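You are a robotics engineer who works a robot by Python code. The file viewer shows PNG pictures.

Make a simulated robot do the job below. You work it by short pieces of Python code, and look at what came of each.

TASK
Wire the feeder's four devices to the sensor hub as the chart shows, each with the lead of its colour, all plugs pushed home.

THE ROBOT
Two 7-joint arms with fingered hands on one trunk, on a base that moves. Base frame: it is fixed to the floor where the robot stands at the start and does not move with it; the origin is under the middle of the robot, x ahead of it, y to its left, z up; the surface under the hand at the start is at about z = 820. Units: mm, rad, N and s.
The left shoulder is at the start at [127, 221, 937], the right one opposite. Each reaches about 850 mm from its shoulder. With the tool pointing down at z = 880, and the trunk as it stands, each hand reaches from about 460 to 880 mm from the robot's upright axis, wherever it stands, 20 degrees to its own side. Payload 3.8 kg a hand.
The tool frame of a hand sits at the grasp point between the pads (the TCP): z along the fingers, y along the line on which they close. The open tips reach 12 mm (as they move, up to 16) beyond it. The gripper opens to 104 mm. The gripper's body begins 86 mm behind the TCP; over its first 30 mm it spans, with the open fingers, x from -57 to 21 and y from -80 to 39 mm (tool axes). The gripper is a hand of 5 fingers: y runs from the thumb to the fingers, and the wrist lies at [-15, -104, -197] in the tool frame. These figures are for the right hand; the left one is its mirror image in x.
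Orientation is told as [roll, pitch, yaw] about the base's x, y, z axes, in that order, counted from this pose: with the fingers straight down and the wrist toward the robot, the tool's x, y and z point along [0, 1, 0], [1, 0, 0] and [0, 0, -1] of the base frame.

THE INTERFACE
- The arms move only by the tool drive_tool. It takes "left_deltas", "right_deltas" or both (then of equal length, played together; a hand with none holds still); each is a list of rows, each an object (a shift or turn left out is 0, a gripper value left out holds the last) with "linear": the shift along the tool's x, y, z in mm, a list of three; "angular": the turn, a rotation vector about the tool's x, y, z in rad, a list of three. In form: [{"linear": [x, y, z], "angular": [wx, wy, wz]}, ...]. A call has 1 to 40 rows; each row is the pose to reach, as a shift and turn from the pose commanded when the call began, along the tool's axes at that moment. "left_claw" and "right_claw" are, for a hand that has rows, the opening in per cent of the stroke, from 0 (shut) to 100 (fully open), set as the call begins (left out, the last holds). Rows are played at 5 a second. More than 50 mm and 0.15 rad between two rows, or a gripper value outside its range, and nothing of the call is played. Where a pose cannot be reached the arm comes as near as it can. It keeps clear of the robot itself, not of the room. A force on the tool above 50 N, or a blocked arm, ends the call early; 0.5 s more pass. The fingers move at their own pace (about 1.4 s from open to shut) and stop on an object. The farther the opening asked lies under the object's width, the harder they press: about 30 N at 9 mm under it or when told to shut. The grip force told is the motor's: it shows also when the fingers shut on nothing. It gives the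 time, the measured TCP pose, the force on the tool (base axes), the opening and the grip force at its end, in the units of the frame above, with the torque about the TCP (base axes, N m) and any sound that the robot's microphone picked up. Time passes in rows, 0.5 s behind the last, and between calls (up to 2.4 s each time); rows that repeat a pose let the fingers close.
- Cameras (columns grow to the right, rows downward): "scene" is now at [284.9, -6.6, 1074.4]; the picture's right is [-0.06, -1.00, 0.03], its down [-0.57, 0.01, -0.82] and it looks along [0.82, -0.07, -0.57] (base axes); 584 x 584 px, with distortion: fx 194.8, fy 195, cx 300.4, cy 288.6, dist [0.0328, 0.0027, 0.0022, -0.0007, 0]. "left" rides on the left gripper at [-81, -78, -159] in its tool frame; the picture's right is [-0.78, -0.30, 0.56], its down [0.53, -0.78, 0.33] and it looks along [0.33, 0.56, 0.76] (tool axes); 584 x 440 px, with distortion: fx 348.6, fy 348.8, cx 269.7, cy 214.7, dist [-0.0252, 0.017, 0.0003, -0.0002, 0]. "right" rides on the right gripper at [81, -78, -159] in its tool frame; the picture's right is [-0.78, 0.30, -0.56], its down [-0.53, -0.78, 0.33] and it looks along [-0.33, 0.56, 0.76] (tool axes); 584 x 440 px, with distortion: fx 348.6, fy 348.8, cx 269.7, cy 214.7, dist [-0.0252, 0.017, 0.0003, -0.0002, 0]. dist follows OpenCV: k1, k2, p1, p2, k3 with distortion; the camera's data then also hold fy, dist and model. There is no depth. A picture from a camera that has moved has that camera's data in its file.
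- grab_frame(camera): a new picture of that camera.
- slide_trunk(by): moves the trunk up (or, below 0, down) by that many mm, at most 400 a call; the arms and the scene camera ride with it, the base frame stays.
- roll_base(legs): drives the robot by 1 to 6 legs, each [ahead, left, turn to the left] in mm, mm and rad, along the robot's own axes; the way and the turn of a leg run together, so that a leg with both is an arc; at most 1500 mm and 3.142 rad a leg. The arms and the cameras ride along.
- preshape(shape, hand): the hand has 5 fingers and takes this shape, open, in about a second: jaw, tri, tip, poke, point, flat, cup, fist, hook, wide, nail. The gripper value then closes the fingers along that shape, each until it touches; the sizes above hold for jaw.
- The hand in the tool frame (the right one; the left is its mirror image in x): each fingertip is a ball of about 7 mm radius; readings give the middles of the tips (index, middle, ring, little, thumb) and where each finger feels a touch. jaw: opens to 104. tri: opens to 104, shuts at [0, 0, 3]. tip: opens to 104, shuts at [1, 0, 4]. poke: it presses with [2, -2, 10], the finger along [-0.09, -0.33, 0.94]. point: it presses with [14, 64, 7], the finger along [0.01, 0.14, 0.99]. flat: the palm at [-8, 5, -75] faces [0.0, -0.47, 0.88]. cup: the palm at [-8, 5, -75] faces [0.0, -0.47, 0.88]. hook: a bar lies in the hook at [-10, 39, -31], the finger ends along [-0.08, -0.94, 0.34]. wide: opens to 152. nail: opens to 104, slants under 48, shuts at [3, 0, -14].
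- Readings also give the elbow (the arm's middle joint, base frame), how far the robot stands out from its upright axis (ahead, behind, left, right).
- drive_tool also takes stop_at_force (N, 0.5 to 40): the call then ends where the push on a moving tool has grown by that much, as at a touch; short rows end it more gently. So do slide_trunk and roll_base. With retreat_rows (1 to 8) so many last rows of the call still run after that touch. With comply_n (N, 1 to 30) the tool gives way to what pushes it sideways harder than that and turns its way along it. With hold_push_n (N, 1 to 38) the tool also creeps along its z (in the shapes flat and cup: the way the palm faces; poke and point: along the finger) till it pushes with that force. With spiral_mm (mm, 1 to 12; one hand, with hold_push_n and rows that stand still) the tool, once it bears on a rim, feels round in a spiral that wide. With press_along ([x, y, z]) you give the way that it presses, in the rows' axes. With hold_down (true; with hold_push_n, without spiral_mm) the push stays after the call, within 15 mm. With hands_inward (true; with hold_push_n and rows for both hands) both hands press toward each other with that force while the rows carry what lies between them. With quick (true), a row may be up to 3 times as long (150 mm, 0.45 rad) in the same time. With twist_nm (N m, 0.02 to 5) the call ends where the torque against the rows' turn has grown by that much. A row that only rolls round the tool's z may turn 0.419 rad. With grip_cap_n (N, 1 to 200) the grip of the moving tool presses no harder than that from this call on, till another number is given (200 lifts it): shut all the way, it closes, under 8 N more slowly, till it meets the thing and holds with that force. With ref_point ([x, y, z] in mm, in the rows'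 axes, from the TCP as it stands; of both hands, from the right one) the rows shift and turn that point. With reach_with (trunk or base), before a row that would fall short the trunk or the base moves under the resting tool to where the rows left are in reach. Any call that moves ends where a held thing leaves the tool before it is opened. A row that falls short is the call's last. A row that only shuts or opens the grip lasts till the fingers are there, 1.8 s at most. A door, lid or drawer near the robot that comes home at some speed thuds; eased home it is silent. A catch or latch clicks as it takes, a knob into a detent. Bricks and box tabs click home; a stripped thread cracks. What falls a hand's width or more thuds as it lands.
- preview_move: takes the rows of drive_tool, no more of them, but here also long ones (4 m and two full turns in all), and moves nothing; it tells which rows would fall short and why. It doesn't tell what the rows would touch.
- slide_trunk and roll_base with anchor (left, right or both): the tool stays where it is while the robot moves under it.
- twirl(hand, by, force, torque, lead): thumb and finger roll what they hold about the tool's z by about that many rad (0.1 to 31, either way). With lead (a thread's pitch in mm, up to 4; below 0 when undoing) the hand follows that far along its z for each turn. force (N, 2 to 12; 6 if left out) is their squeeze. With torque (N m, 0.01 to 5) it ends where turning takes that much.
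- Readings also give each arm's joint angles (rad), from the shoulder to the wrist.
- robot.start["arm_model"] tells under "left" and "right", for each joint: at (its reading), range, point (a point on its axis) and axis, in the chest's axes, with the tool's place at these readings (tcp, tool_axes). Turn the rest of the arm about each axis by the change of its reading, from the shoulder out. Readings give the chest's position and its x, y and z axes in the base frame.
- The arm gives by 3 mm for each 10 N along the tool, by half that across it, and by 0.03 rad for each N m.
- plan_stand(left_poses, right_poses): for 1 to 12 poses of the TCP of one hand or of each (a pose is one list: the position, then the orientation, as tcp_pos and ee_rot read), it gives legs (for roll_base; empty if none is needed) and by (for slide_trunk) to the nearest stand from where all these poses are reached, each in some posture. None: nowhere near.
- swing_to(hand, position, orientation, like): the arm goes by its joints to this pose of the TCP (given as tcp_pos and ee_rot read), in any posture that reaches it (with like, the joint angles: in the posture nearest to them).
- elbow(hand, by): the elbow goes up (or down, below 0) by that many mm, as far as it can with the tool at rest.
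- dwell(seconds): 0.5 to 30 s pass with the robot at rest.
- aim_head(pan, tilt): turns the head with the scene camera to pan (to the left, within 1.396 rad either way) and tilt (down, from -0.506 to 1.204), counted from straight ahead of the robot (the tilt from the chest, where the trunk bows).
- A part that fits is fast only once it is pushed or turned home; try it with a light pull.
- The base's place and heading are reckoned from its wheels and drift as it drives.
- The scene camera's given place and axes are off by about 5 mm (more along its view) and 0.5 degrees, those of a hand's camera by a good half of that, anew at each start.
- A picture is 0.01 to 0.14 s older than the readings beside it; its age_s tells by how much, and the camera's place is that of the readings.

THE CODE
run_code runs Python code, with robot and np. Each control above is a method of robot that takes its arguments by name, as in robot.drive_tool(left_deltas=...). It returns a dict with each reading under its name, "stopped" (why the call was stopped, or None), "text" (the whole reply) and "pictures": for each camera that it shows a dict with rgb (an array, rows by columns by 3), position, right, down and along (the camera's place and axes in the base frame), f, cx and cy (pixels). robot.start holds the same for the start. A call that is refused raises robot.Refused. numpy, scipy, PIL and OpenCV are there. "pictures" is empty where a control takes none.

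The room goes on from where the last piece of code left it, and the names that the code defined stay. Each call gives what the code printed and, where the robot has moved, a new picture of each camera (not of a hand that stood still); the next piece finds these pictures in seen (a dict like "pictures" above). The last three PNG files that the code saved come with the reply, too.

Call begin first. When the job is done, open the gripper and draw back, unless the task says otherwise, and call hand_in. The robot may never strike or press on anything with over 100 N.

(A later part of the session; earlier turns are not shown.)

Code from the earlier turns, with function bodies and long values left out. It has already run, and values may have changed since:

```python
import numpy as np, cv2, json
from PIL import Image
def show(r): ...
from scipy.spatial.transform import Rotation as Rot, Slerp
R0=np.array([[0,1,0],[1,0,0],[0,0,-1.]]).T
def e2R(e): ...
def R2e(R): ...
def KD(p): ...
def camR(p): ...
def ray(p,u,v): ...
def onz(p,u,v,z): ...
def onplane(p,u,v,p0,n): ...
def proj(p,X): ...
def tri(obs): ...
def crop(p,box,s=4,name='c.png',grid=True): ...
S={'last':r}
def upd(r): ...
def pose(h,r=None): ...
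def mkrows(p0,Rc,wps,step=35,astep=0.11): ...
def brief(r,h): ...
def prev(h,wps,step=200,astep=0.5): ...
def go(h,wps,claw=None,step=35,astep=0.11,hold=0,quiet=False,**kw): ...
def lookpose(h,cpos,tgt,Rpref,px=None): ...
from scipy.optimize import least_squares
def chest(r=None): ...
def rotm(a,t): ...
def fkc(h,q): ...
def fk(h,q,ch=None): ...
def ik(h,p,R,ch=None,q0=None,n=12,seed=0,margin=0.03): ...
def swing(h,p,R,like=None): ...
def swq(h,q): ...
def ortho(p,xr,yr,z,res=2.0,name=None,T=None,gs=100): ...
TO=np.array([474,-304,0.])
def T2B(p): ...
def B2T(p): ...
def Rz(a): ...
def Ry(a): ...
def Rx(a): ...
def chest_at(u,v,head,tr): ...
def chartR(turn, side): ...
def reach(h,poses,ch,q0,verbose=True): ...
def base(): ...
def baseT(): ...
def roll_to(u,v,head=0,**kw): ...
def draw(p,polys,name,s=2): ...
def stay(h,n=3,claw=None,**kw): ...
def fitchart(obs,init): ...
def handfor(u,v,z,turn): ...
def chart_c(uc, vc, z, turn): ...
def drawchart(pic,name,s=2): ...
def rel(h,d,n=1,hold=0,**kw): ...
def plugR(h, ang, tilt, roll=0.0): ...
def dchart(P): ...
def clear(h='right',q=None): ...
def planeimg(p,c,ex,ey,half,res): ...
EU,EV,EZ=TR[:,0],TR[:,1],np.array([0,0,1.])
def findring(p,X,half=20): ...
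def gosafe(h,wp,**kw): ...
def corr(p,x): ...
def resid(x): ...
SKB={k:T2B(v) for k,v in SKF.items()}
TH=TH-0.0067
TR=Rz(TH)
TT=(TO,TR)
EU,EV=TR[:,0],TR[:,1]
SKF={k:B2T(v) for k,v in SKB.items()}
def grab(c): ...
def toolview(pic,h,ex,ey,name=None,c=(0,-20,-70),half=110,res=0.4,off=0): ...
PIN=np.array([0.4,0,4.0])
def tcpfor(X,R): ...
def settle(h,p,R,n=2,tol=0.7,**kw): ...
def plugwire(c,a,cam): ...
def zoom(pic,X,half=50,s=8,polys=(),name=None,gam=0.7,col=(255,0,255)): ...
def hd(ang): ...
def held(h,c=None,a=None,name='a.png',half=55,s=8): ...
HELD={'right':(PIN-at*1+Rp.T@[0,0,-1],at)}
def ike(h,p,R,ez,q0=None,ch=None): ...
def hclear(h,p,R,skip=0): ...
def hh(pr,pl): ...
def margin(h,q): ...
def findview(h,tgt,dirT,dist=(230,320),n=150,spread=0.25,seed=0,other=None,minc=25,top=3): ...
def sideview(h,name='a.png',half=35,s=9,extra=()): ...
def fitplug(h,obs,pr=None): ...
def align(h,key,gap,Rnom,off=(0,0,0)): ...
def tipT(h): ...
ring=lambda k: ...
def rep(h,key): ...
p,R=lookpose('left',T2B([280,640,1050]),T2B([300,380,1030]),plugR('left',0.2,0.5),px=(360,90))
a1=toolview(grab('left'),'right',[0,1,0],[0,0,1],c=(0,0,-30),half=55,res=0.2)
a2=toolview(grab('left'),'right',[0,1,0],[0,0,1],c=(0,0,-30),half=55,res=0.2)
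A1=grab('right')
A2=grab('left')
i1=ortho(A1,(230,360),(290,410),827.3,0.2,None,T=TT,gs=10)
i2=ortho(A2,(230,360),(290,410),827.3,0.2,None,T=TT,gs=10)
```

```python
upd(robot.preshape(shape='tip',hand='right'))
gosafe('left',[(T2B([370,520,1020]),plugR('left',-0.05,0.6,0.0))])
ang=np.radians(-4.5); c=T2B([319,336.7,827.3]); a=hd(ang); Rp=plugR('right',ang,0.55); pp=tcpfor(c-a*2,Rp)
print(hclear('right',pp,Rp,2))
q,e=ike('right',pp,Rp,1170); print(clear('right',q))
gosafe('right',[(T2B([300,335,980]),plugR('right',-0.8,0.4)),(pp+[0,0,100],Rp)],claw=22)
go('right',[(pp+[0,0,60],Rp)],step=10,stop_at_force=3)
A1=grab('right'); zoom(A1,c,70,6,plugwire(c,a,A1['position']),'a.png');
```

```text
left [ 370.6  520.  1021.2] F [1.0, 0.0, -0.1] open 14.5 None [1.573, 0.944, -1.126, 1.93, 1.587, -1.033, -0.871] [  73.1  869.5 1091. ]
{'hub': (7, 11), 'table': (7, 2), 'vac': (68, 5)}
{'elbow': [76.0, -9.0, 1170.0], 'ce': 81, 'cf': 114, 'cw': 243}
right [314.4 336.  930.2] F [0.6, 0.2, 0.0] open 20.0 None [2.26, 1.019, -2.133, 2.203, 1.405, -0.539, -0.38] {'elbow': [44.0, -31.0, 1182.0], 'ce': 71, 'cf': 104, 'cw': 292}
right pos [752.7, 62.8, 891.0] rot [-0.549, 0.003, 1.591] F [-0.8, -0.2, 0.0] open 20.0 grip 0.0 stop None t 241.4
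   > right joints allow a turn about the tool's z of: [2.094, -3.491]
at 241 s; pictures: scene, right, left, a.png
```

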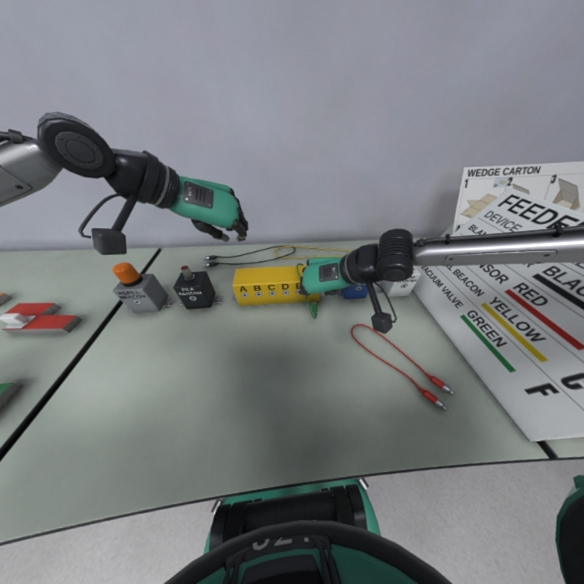

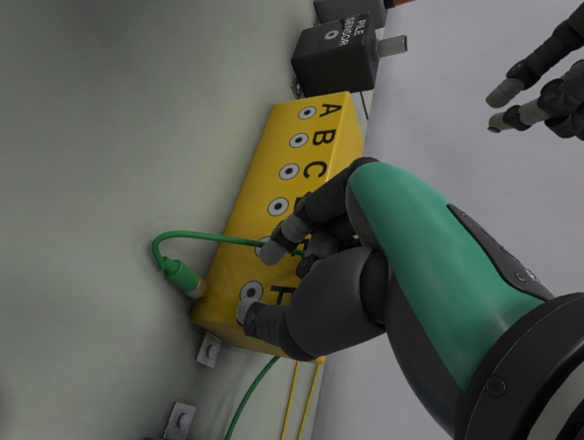

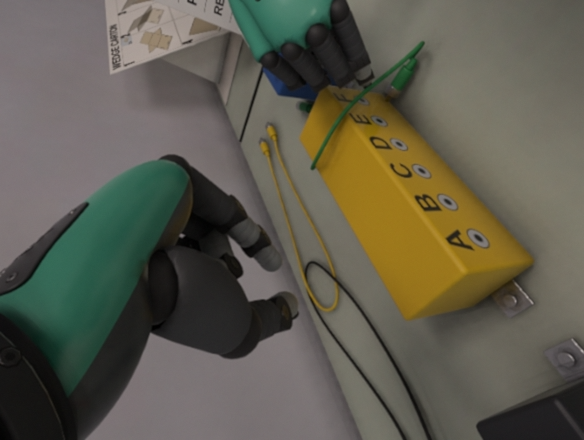

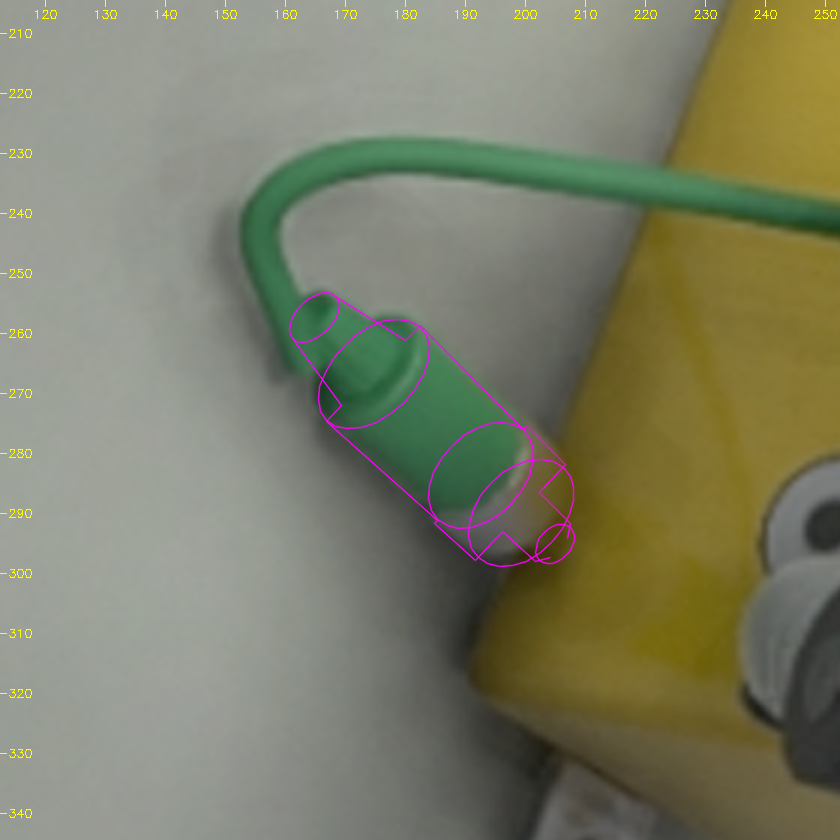

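```python
go('right',[(pp+[0,0,16],Rp)],step=6,stop_at_force=3,claw=24)
print(B2T(pose('right')[0]+pose('right')[1]@PIN))
A1=grab('right'); zoom(A1,c,55,7,plugwire(c,a,A1['position']),'a.png');
```

```text
right pos [754.7, 65.2, 846.9] rot [-0.546, 0.002, 1.599] F [0.1, -0.3, -0.4] open 22.0 grip 0.0 stop None t 244.8
   > right joints allow a turn about the tool's z of: [2.967, -0.175]
[318.4 338.7 843.3]
at 245 s; pictures: scene, right, a.png
```

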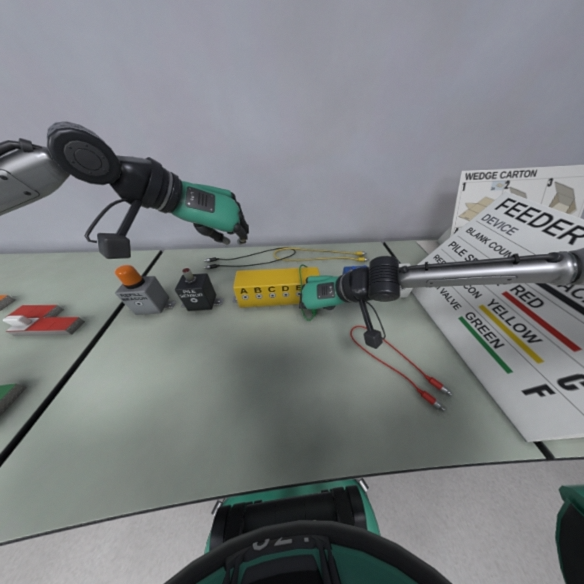

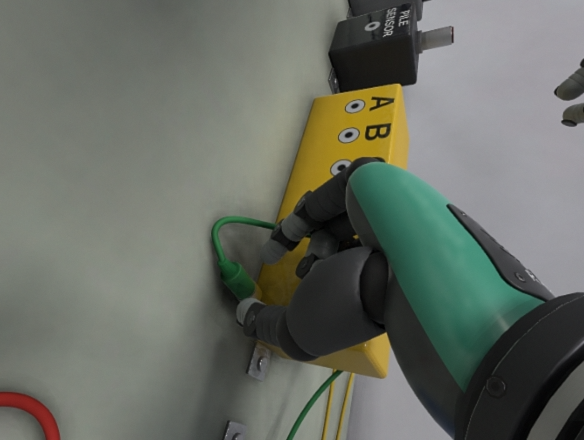

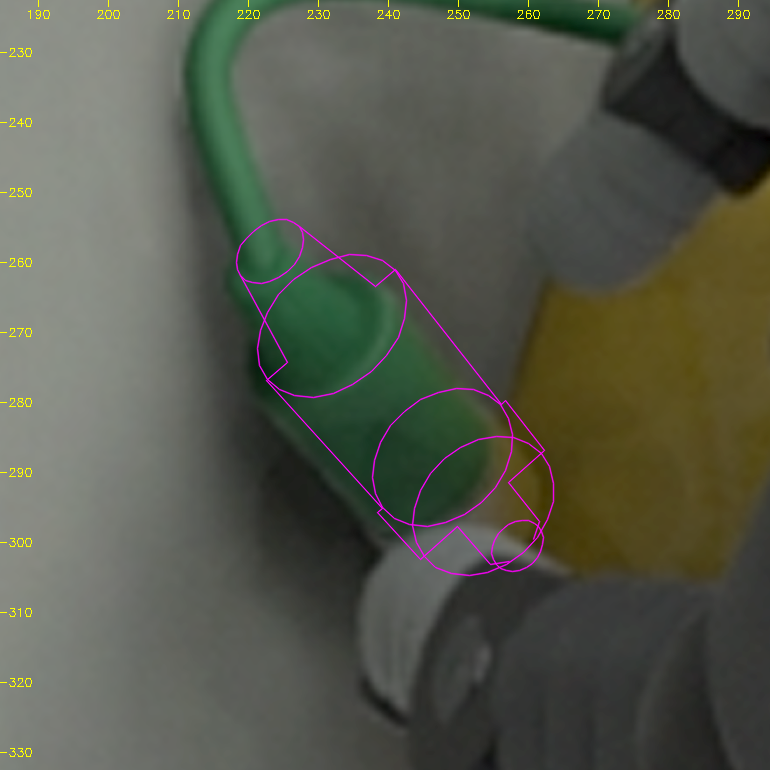

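```python
def tl(h,v): return [float(x) for x in pose(h)[1].T@np.array(v,float)]
def gripinfo(h):
    r=S['last']; T=r.get(h+'_touch') or [None]*5; Ft=r[h+'_fingertips']
    print('pinch',B2T(pose(h)[0]+pose(h)[1]@PIN),'grip',r[h+'_gripper_force'],'open',r[h+'_opening'],'F',np.array(r.get(h+'_mean force',r[h+'_wrist_force']))@TR,'| idx',Ft[0],T[0],'| thb',Ft[4],T[4],'| other',[t for t in T[1:4] if t])
r=rel('right',TR@[-1,-2.5,-19],10,0,stop_at_force=2.5); gripinfo('right')
r=stay('right',6,hold_push_n=6,press_along=tl('right',[0,0,-1])); gripinfo('right')
r=stay('right',10,claw=0,grip_cap_n=7,hold_push_n=6,press_along=tl('right',[0,0,-1])); gripinfo('right')
at=Rp.T@a; HELD['right']=(PIN+at*2,at); A2=held('right',half=45,s=12)
```

```text
pinch [317.4 336.1 829.2] grip 0.1 open 25.5 F [0.5 0.1 1. ] | idx [-0.2, 18.5, 4.1] None | thb [0.6, -20.8, 3.1] None | other []
right pos [753.5, 62.7, 832.7] rot [-0.551, -0.001, 1.599] F [0.0, -0.9, 5.6] open 27.0 grip 4.1 stop None t 249.0
   > right joints allow a turn about the tool's z of: [3.142, -0.175]
pinch [317.  336.4 829.1] grip 4.1 open 27.0 F [ 0.5 -0.6  5.1] | idx [0.1, 20.4, 4.0] [3.0, 21.0, 12.1] | thb [-0.2, -20.4, 1.6] [4.0, -22.5, 13.0] | other []
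right pos [752.0, 64.0, 831.6] rot [-0.548, -0.001, 1.6] F [0.4, -0.5, 4.5] open 17.6 grip 6.9 stop None t 251.3
   > right joints allow a turn about the tool's z of: [3.142, -0.175]
pinch [315.6 337.8 828. ] grip 6.9 open 17.6 F [-0.2 -0.6  5.7] | idx [0.9, 11.3, 1.7] [1.9, 9.6, 6.7] | thb [-1.6, -12.2, 2.2] [0.1, -6.8, 3.7] | other []
at 251 s; pictures: scene, right, a.png
```

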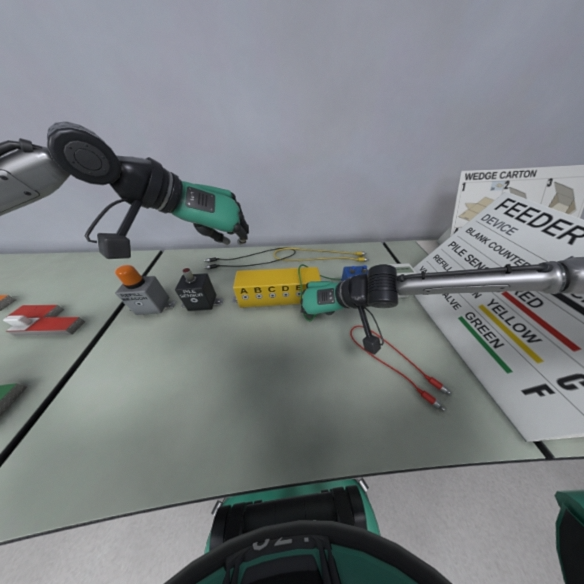

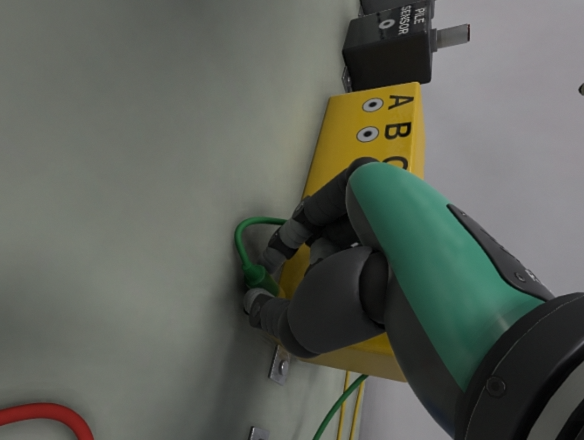

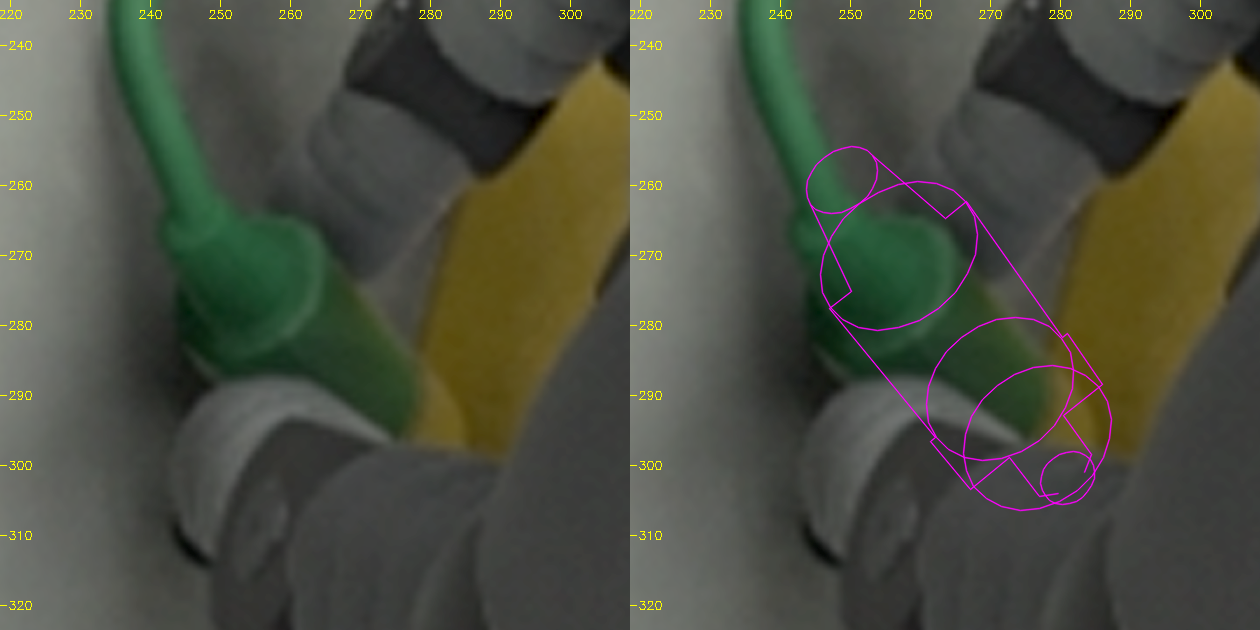

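```python
r=rel('right',TR@[-4,0,8],4,2); gripinfo('right')
p,R=lookpose('left',T2B([400,440,1200]),T2B([470,300,825]),Rz(TH-0.4)@R0,px=(400,150))
print(B2T(p),hclear('left',p,R),hh(pose('right'),(p,R)))
gosafe('left',[(p,R)])
A2=grab('left'); ortho(A2,(300,680),(80,560),826,0.5,'a.png',T=TT,gs=50); gripinfo('right')
```

```text
pinch [312.  337.6 833. ] grip 3.0 open 14.5 F [-0.2  0.3  0.1] | idx [1.5, 12.5, 3.4] [2.1, 6.9, 3.8] | thb [-0.2, -13.0, 0.6] [0.9, -6.8, 4.6] | other []
[ 456.9  465.4 1014.1] {'hub': (109, 1), 'wall': (135, 12), 'pile': (177, 1)} 171
left [ 455.6  465.4 1013.4] F [0.0, 0.5, 0.4] open 14.5 None [1.794, 0.297, -1.267, 0.963, 1.532, -1.44, 0.192] [ 166.3  701.2 1138. ]
pinch [312.  337.5 832.7] grip 2.7 open 15.0 F [ 0.6 -0.5  0.2] | idx [1.5, 12.5, 3.4] [2.5, 6.7, 4.5] | thb [-0.2, -13.0, 0.6] [1.0, -7.5, 4.1] | other []
at 256 s; pictures: scene, right, left, a.png
```

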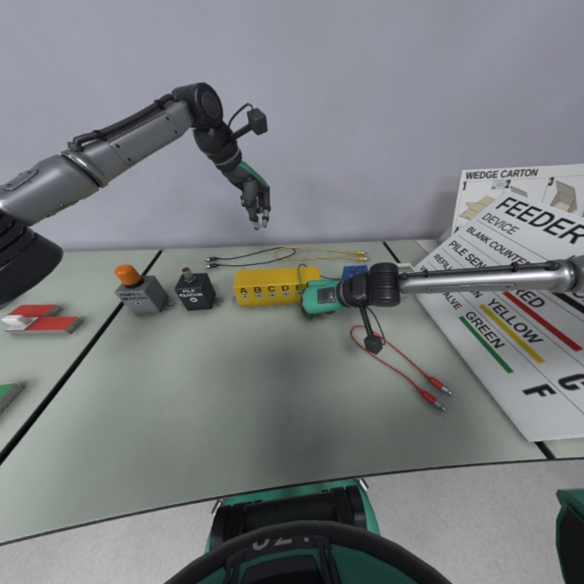

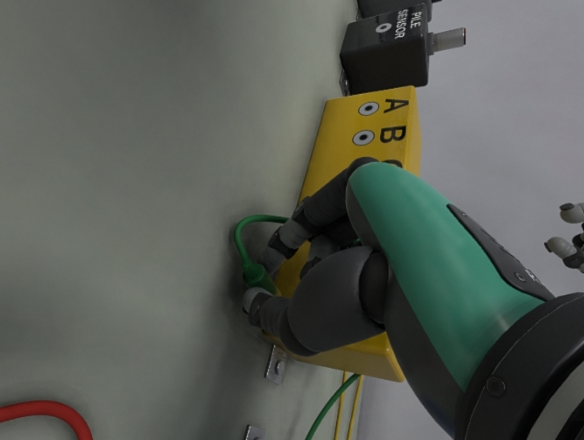

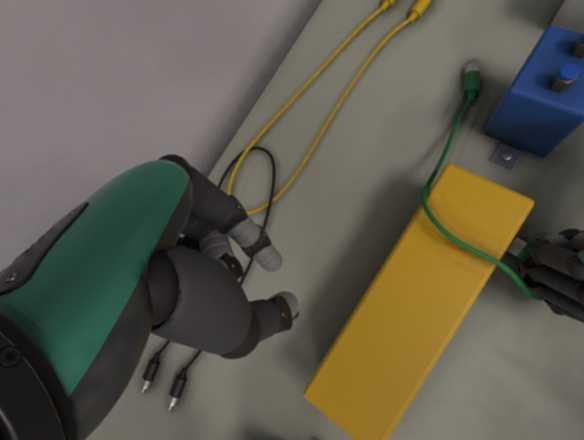

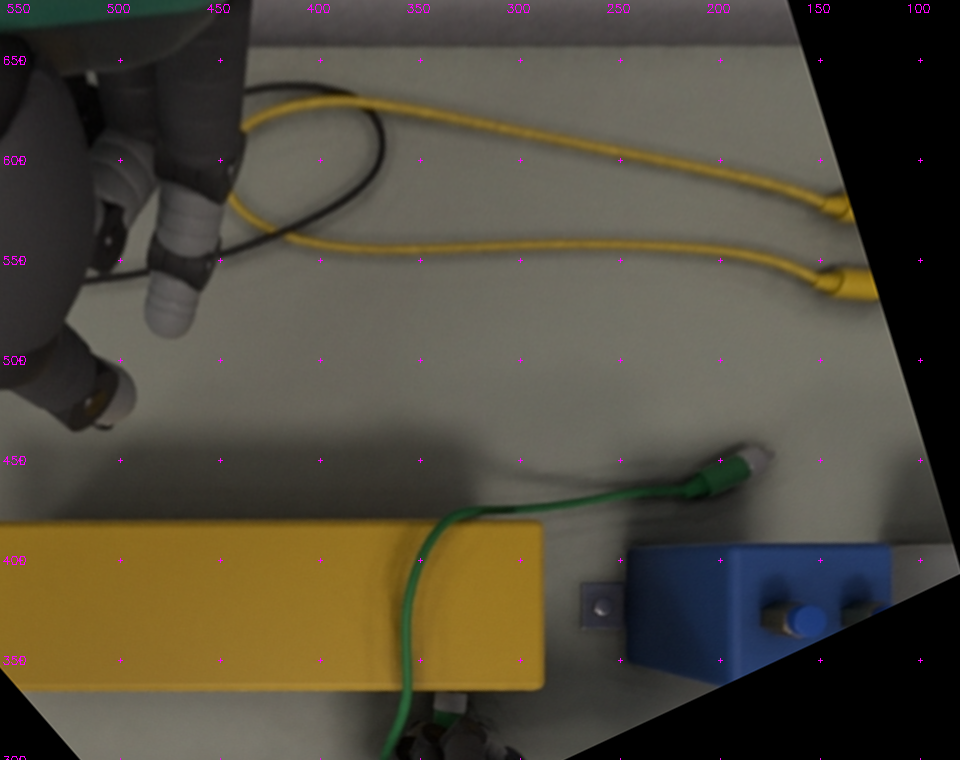

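```python
gosafe('left',[(T2B([330,700,1080]),plugR('left',0.5,0.5))])
r=stay('right',5,claw=0,grip_cap_n=10); gripinfo('right')
def PR(h,ang,tilt,roll,up=0.0):
    R=plugR(h,ang,tilt,roll); ax=np.cross(hd(ang),EZ); return Rot.from_rotvec(ax*up).as_matrix()@R
print(TR.T@PR('right',-1.57,0.55,0.6)@[-15,-104,-197])
wps=[(T2B([298,337,880]),PR('right',-0.3,0.55,0)),(T2B([310,320,980]),PR('right',-1.2,0.55,0)),(T2B([420,270,1130]),PR('right',-1.57,0.55,0.2)),(T2B([445,255,1390]),PR('right',-1.57,0.55,0.6,0.3)),(T2B([250,280,1390]),PR('right',-1.57,0.55,0.6,0.3)),(T2B([220,700,1390]),PR('right',-1.57,0.55,0.6,0.3))]
prev('right',wps)
```

```text
left [ 329.9  698.7 1080.6] F [-0.4, 0.1, 0.3] open 14.5 None [1.66, 1.368, -1.035, 2.056, 1.604, -1.19, -0.524] [ -39.4  928.1 1123.5]
right pos [747.9, 62.7, 837.3] rot [-0.545, 0.001, 1.598] F [-0.4, -0.5, 0.1] open 14.2 grip 4.1 stop None t 259.2
   > right joints allow a turn about the tool's z of: [3.142, -3.84]
pinch [311.4 336.9 833.7] grip 4.1 open 14.2 F [0.2 0.1 0.1] | idx [1.5, 12.5, 3.4] [2.0, 7.2, 4.3] | thb [-0.2, -13.0, 0.6] [1.1, -7.2, 4.4] | other []
[-185.2   90.    86.4]
right hand would fall short: row 9, 10 (row 9: the arm would meet the robot's body; short by 46.0 mm and 0.0 rad; no clear posture reaches the last pose from here; it does with the base 0.0 mm ahead and 200.0 to the left; with reach_with the robot looks for a place from which the rows are in reach)
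right fingertips at the last pose, as now bent (base frame): [[634.0, 415.0, 1394.0], [587.0, 443.0, 1422.0], [577.0, 435.0, 1435.0], [571.0, 430.0, 1445.0], [613.0, 409.0, 1381.0]]
at 259 s; pictures: scene, left
```

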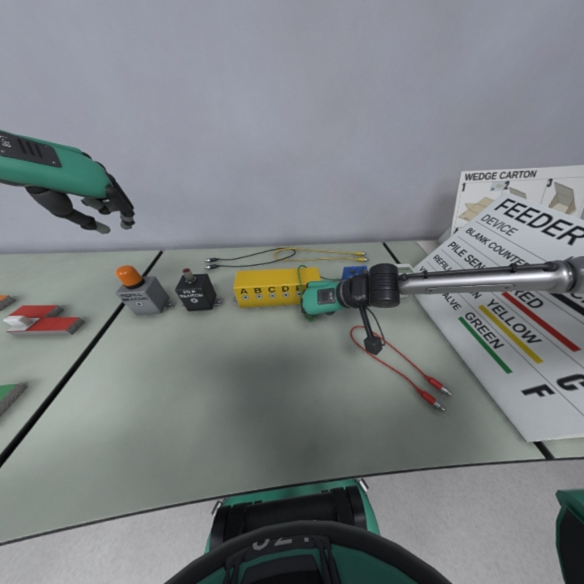

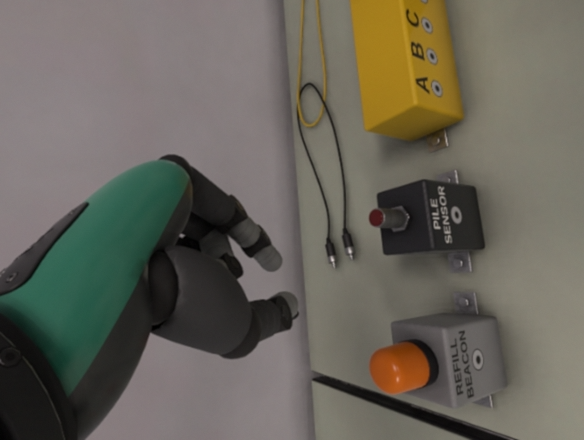

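```python
gosafe('right',[(T2B([298,337,880]),PR('right',-0.1,0.55,0))],step=12,astep=0.05); gripinfo('right')
A1=grab('right'); p,R=pose('right'); Ft=np.array(S['last']['right_fingertips'])
def ball(c,r,cam):
    d=c-cam; d/=np.linalg.norm(d); e1=np.cross(d,[0,0,1]); e1/=np.linalg.norm(e1); e2=np.cross(d,e1); t=np.linspace(0,2*np.pi,30)
    return c+r*(np.outer(np.cos(t),e1)+np.outer(np.sin(t),e2))
zoom(A1,p+R@PIN,45,10,[ball(p+R@Ft[0],7,A1['position']),ball(p+R@Ft[4],7,A1['position'])]+plugwire(p+R@HELD['right'][0],R@HELD['right'][1],A1['position']),'a.png');
```

```text
right [298.7 336.8 879.2] F [0.7, 0.0, -0.2] open 14.2 None [2.049, 1.038, -2.1, 2.239, 1.052, -0.517, -0.168] {'elbow': [49.0, -33.0, 1154.0], 'ce': 52, 'cf': 85, 'cw': 270}
pinch [300.4 336.6 875.6] grip 4.4 open 14.2 F [ 0.7 -0.1 -0.2] | idx [1.5, 12.5, 3.4] [2.0, 7.0, 4.1] | thb [-0.2, -13.0, 0.6] [0.9, -7.5, 4.5] | other []
at 260 s; pictures: scene, right, a.png
```

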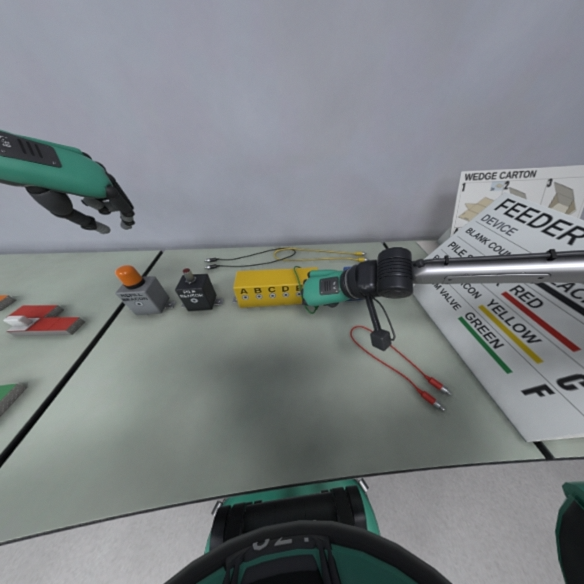

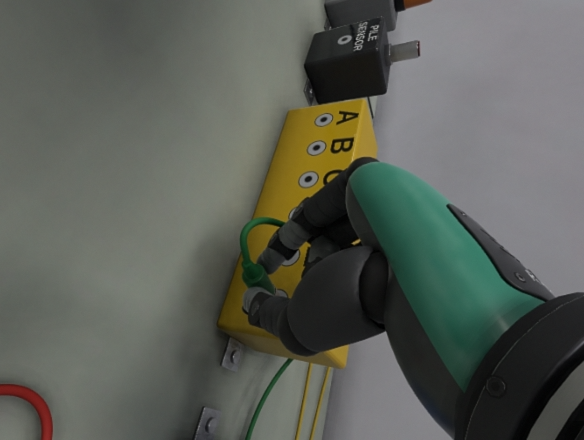

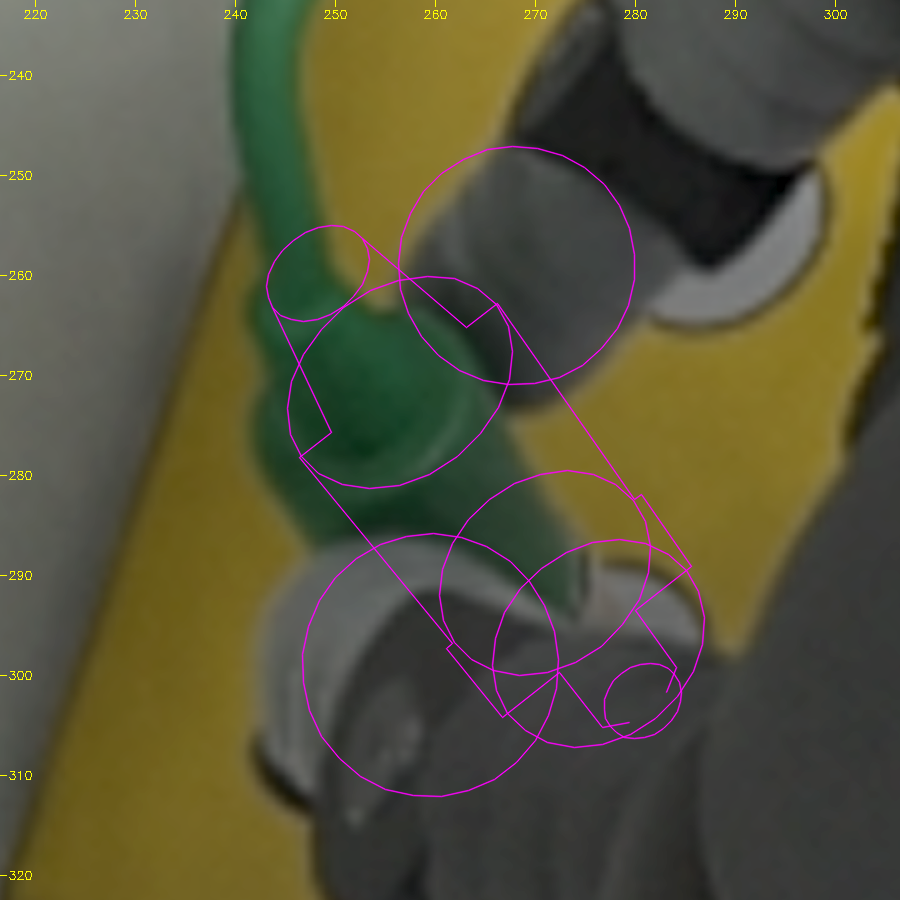

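```python
wps=[(T2B([310,320,980]),PR('right',-0.9,0.55,0)),(T2B([420,265,1130]),PR('right',-1.2,0.55,0.2))]
gosafe('right',wps,step=12,astep=0.04); gripinfo('right')
upd(robot.aim_head(pan=-0.15,tilt=0.25))
```

```text
right [ 420.1  264.  1129.6] F [-0.5, 0.0, -0.7] open 11.3 None [2.272, 0.763, -1.721, 1.836, 1.063, -1.353, 0.623] {'elbow': [83.0, 25.0, 1233.0], 'ce': 147, 'cf': 180, 'cw': 428}
pinch [ 421.4  262.6 1126. ] grip 4.3 open 11.3 F [-0.5  0.1 -0.7] | idx [1.2, 10.7, 4.8] [2.2, 6.8, 4.9] | thb [-0.8, -11.9, 3.1] [0.3, -6.4, 3.3] | other []
at 269 s; pictures: scene, right
```

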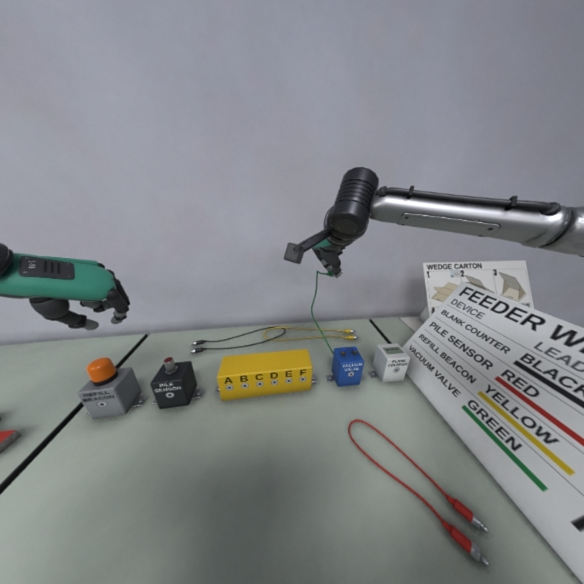

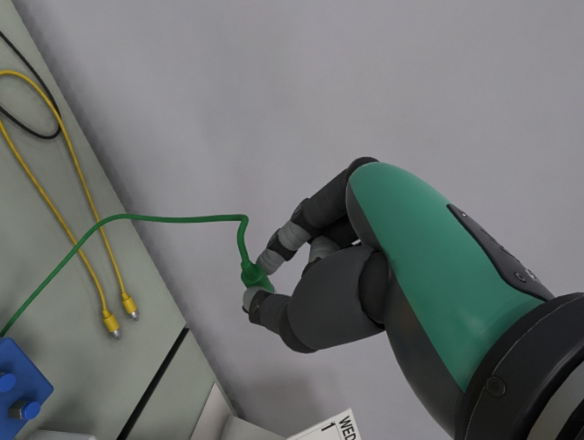

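```python
wps=[(T2B([445,255,1250]),PR('right',-1.2,0.55,0.45,0.1)),(T2B([440,260,1370]),PR('right',-1.2,0.55,0.7,0.2))]
gosafe('right',wps,step=10,astep=0.04); gripinfo('right')
Sx=grab('scene'); crop(Sx,(230,120,430,420),3,'a.png')
```

```text
right [ 444.6  254.1 1279.6] F [0.3, -0.3, -0.1] open 0.0 stopped in row 18 (right hand): the held thing left the tool; the commanded pose is now the measured one [2.435, 0.744, -1.667, 1.73, 0.937, -1.262, 0.567] {'elbow': [65.0, 29.0, 1264.0], 'ce': 171, 'cf': 204, 'cw': 462}
pinch [ 447.1  252.8 1276.7] grip 3.5 open 0.0 F [ 0.3 -0.3 -0.1] | idx [1.1, 6.4, 4.7] None | thb [0.3, -6.9, 2.9] None | other []
at 273 s; pictures: scene, right, a.png
```

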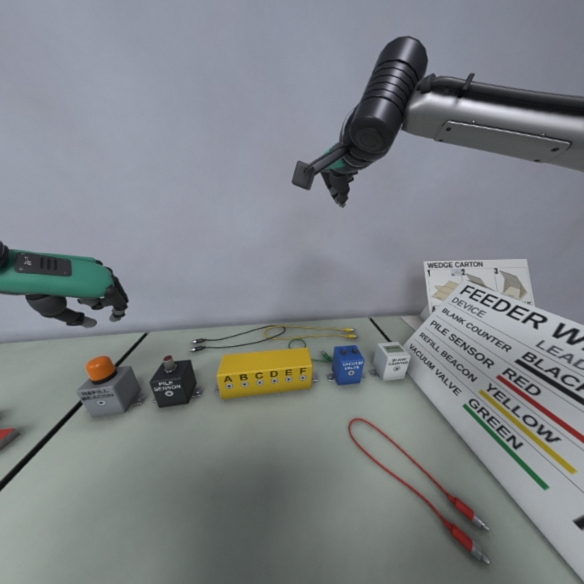

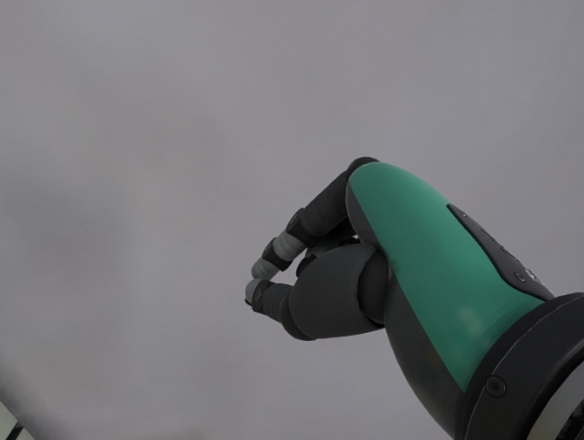

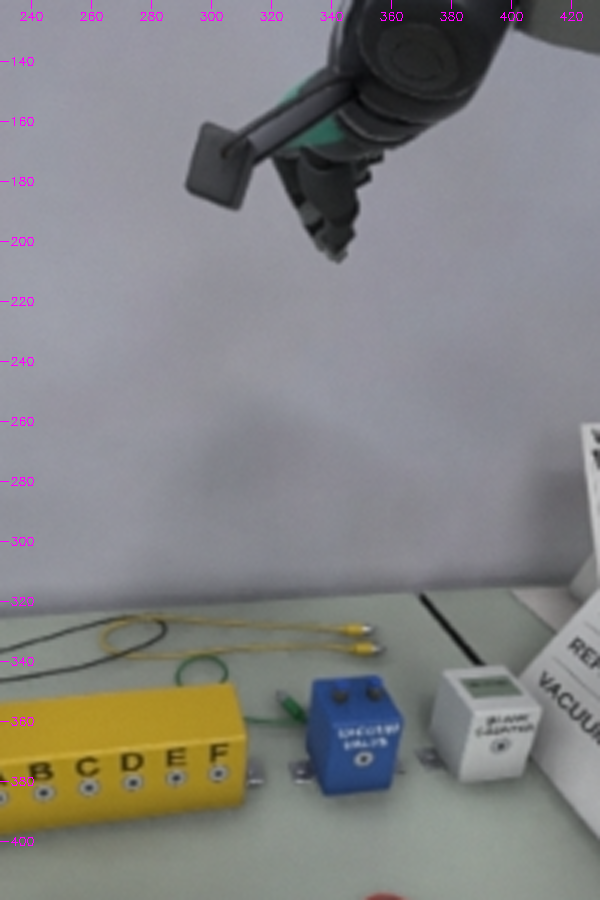

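```python
p,R=lookpose('right',T2B([440,340,1200]),T2B([480,300,825]),Rz(TH+0.2)@R0,px=(150,200))
print(B2T(p),hclear('right',p,R))
gosafe('right',[(p,R)],claw=24)
A1=grab('right'); ortho(A1,(330,670),(80,560),826,0.5,'a.png',T=TT,gs=50);
```

```text
[ 465.9  248.  1029.8] {'vacf': (116, 1), 'vac': (128, 1), 'wall': (133, 12)}
right [ 465.7  249.9 1028.7] F [0.3, 0.6, 0.1] open 24.9 None [1.995, 0.426, -1.623, 0.942, 1.564, -1.539, 0.351] {'elbow': [150.0, 111.0, 1189.0], 'ce': 194, 'cf': 227, 'cw': 370}
at 278 s; pictures: scene, right, a.png
```

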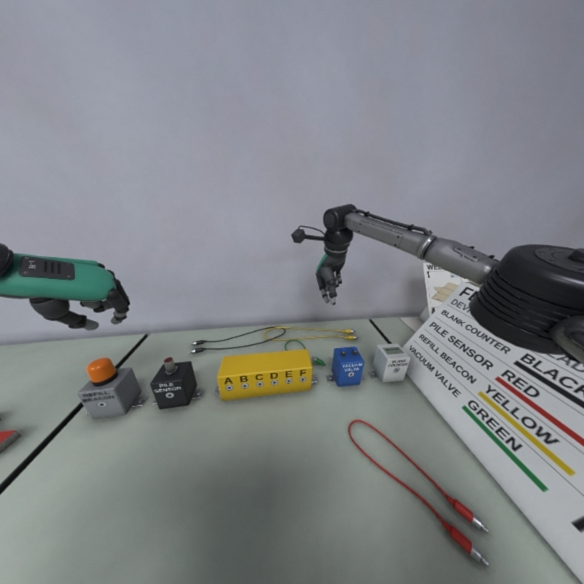

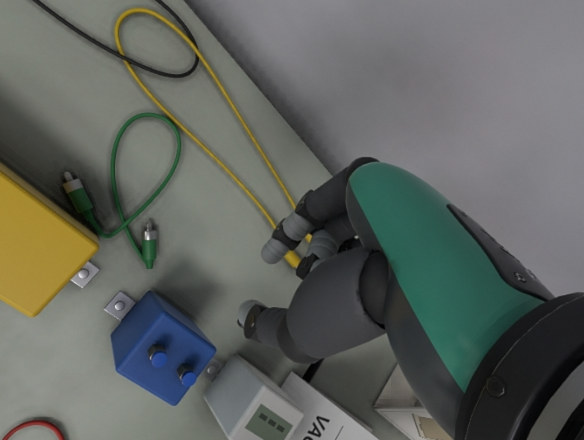

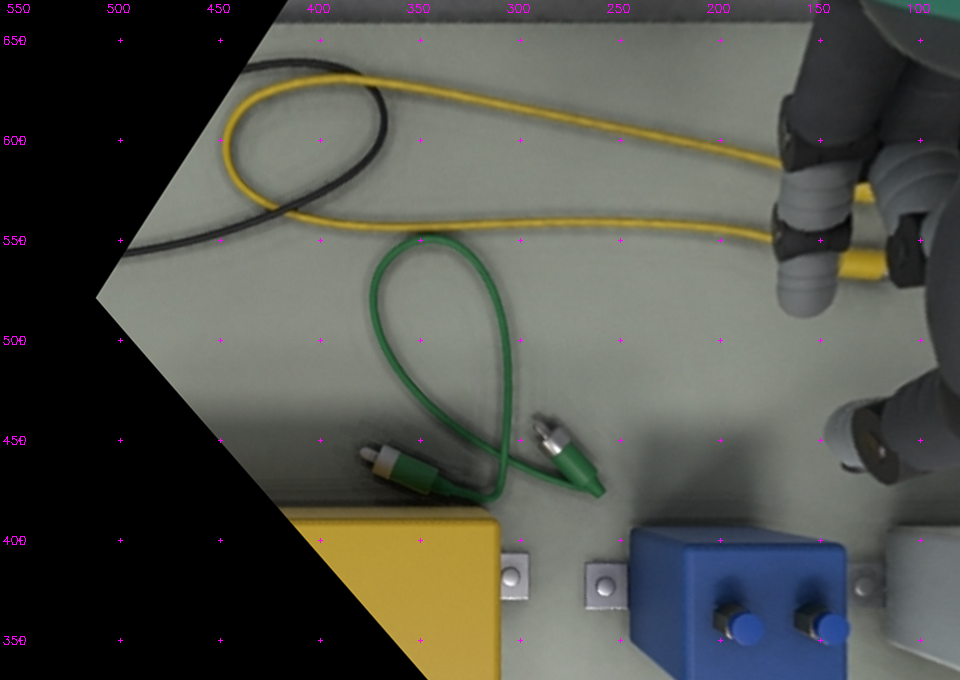

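```python
def plugR0(h,ang,tilt=0.0,roll=0.0):
    # index side toward the plug's nose
    a=hd(ang); dn=np.array([0,0,-1.]); z=dn*np.cos(tilt)+a*np.sin(tilt); y=-np.cross(a,dn)*(1 if h=='right' else -1); x=np.cross(y,z)
    return Rot.from_rotvec(a*roll).as_matrix()@np.array([x,y,z]).T
print(R2e(plugR0('left',0))-[0,0,TH], R2e(plugR0('right',0))-[0,0,TH])
gosafe('right',[(T2B([400,200,1200]),Rz(TH+0.2)@Ry(-0.1)@R0),(T2B([330,130,1330]),Rz(TH+0.2)@Ry(-0.4)@R0)])
r=upd(robot.elbow(hand='right',by=60)); print(clear())
for b in [(-260,300),(-300,280)]:
    ch=chest_at(b[0],b[1],0,140); print(b)
    reach('left',[(T2B([110,140,815]),plugR0('left',-2.55)),(T2B([200,300,880]),plugR0('left',-1.3)),(T2B([320,520,850]),plugR0('left',0)),(T2B([320,650,850]),plugR0('left',0)),(T2B([320,448,850]),plugR0('left',0)),(T2B([320,780,850]),plugR0('left',0))],ch,np.array([1.6,0.8,-1.2,1.8,1.2,-1.5,0.3]))
```

```text
[0.  0.  1.6] [ 0.   0.  -1.6]
right [ 326.9  128.4 1330.7] F [-0.3, -0.1, -0.1] open 24.9 None [2.452, 1.143, -1.33, 1.644, 1.585, -1.44, 0.377] {'elbow': [-12.0, -50.0, 1221.0], 'ce': 90, 'cf': 123, 'cw': 394}
{'elbow': [-53.0, -48.0, 1255.0], 'ce': 130, 'cf': 163, 'cw': 394}
(-260, 300)
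   [110. 140. 815.] ([1.34, 0.25, -1.52, 1.95, 0.74, -1.18, 0.75], array([ 68.4, 563.7, 991.1]))
   [200. 300. 880.] ([1.96, 0.39, -1.84, 2.04, 1.04, -1.55, 1.97], array([  79.9,  605.6, 1157.6]))
   [320. 520. 850.] ([1.93, 0.47, -2.0, 1.38, 1.37, -1.75, 2.44], array([  73.6,  630. , 1141.9]))
   [320. 650. 850.] ([1.84, 0.79, -1.86, 1.44, 1.14, -1.74, 2.21], array([  28.1,  709.3, 1117.9]))
   [320. 448. 850.] ([1.93, 0.27, -2.02, 1.26, 1.48, -1.76, 2.51], array([  89.7,  572.8, 1145. ]))
   [320. 780. 850.] ([1.68, 0.99, -1.64, 1.31, 0.95, -1.65, 1.91], array([ -12.8,  749.1, 1092.6]))
(-300, 280)
   [110. 140. 815.] ([1.32, 0.31, -1.45, 1.89, 0.81, -1.13, 0.62], array([ 24.5, 561.3, 989.9]))
   [200. 300. 880.] ([1.89, 0.46, -1.79, 1.96, 0.98, -1.53, 1.83], array([  36.1,  604.9, 1137.4]))
   [320. 520. 850.] ([1.85, 0.42, -1.92, 1.16, 1.29, -1.74, 2.28], array([  40.3,  596.2, 1123.5]))
   [320. 650. 850.] ([1.77, 0.7, -1.78, 1.19, 1.09, -1.69, 2.07], array([   4.7,  667.6, 1105.7]))
   [320. 448. 850.] ([1.85, 0.23, -1.94, 1.04, 1.37, -1.77, 2.34], array([  53.3,  541.9, 1123.3]))
   [320. 780. 850.] ([1.64, 0.84, -1.56, 1.0, 0.91, -1.58, 1.76], array([ -21.6,  698.8, 1083.2]))
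at 282 s; pictures: scene, right
```

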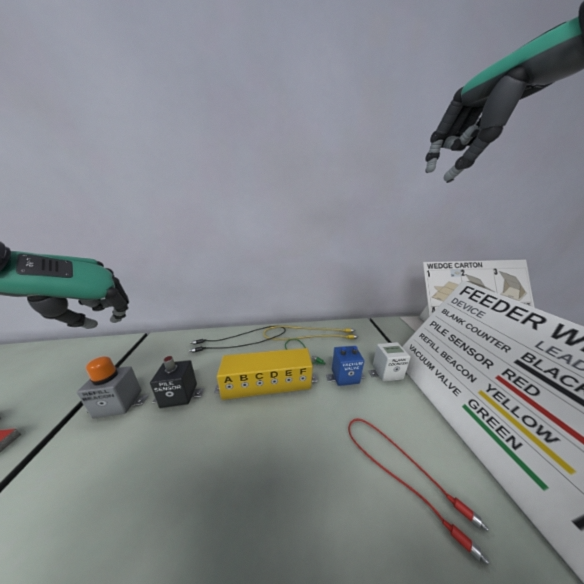

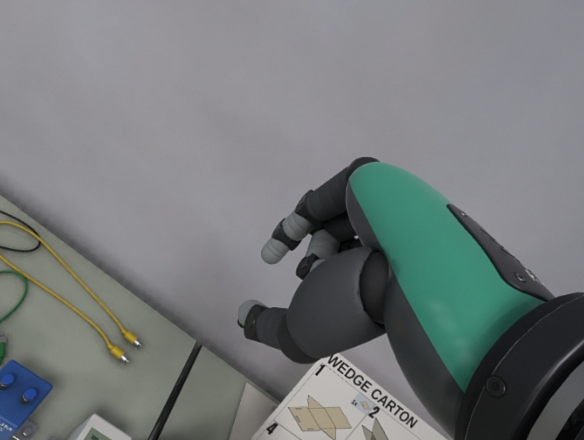

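```python
def setframe(to,th):
    global TO,TH,TR,TT,EU,EV,SKB
    TO=np.array(to,float);TH=th;TR=Rz(TH);TT=(TO,TR);EU,EV=TR[:,0],TR[:,1];SKB={k:T2B(v) for k,v in SKF.items()}
def reloc(pics,half=14,skip=(),apply=True,thr=0.9):
    ob=[]
    for v in pics:
        for k in SKF:
            if k in skip: continue
            X=SKB[k]; d=X-v['position']
            if d@v['along']<0.6*np.linalg.norm(d) or d@EU<0.35*np.linalg.norm(d): continue
            f=findring(v,X,half+8)
            if f and f[1]>thr: ob.append((v,k,f[0]))
    if len(ob)<2: print('too few',len(ob)); return
    C=np.array([347,430,0.])
    def f(x):
        return np.r_[np.concatenate([(proj(v,T2B(Rz(x[2])@(SKF[k]-C)+C+[x[0],x[1],0]))-uv)/0.6 for v,k,uv in ob]),x[0]/4,x[1]/4,x[2]/0.006]
    s=least_squares(f,np.zeros(3),x_scale=[1,1,.003],loss='soft_l1'); x=s.x
    print('reloc',[o[1] for o in ob],x[:2],round(x[2],4),'rms',np.sqrt(np.mean((s.fun[:-3]*.6)**2)).round(2))
    if apply: setframe(T2B(Rz(x[2])@(-C)+C+[x[0],x[1],0]),TH+x[2])
b=baseT(); roll_to(-290,b[1]); roll_to(-290,300)
upd(robot.aim_head(pan=-0.1,tilt=0.6))
RL=[]
for wp in ([(T2B([250,560,950]),plugR('left',0.5,0.5))],[(T2B([230,400,950]),plugR('left',1.0,0.4))],[(T2B([170,200,950]),plugR('left',1.8,0.1))]):
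    if gosafe('left',wp): RL.append(grab('left'))
reloc(RL)
A1=RL[-1]; ortho(A1,(40,320),(40,320),827,0.3,'a.png',T=TT,gs=20);
```

```text
base [-288.9  424.1   -0. ] -0.003 None [545.0, 325.0, 572.0, 543.0]
base [-290.1  304.6   -0. ] -0.005 None [547.0, 325.0, 573.0, 542.0]
left [250.5 561.4 949.1] F [0.2, -0.4, 0.9] open 14.5 None [1.41, 1.347, -1.175, 2.063, 1.358, -0.888, -0.487] [-139.5  799.3 1098.1]
left [228.2 398.7 950.3] F [-0.4, 0.2, -0.1] open 14.5 None [1.518, 0.771, -1.281, 2.112, 0.805, -1.485, 0.567] [  -7.1  708.3 1074.3]
left [169.7 197.6 950. ] F [-0.7, 0.1, 0.1] open 14.5 None [1.759, 0.019, -1.494, 1.656, 0.972, -1.887, 1.709] [  62.   496.1 1125.9]
reloc ['F', 'E', 'D', 'C', 'B', 'A', 'pile', 'F', 'E', 'D', 'pile', 'vac', 'vac', 'cnt'] [0.8 1.7] -0.0044 rms 0.59
at 292 s; pictures: scene, right, left, a.png
```

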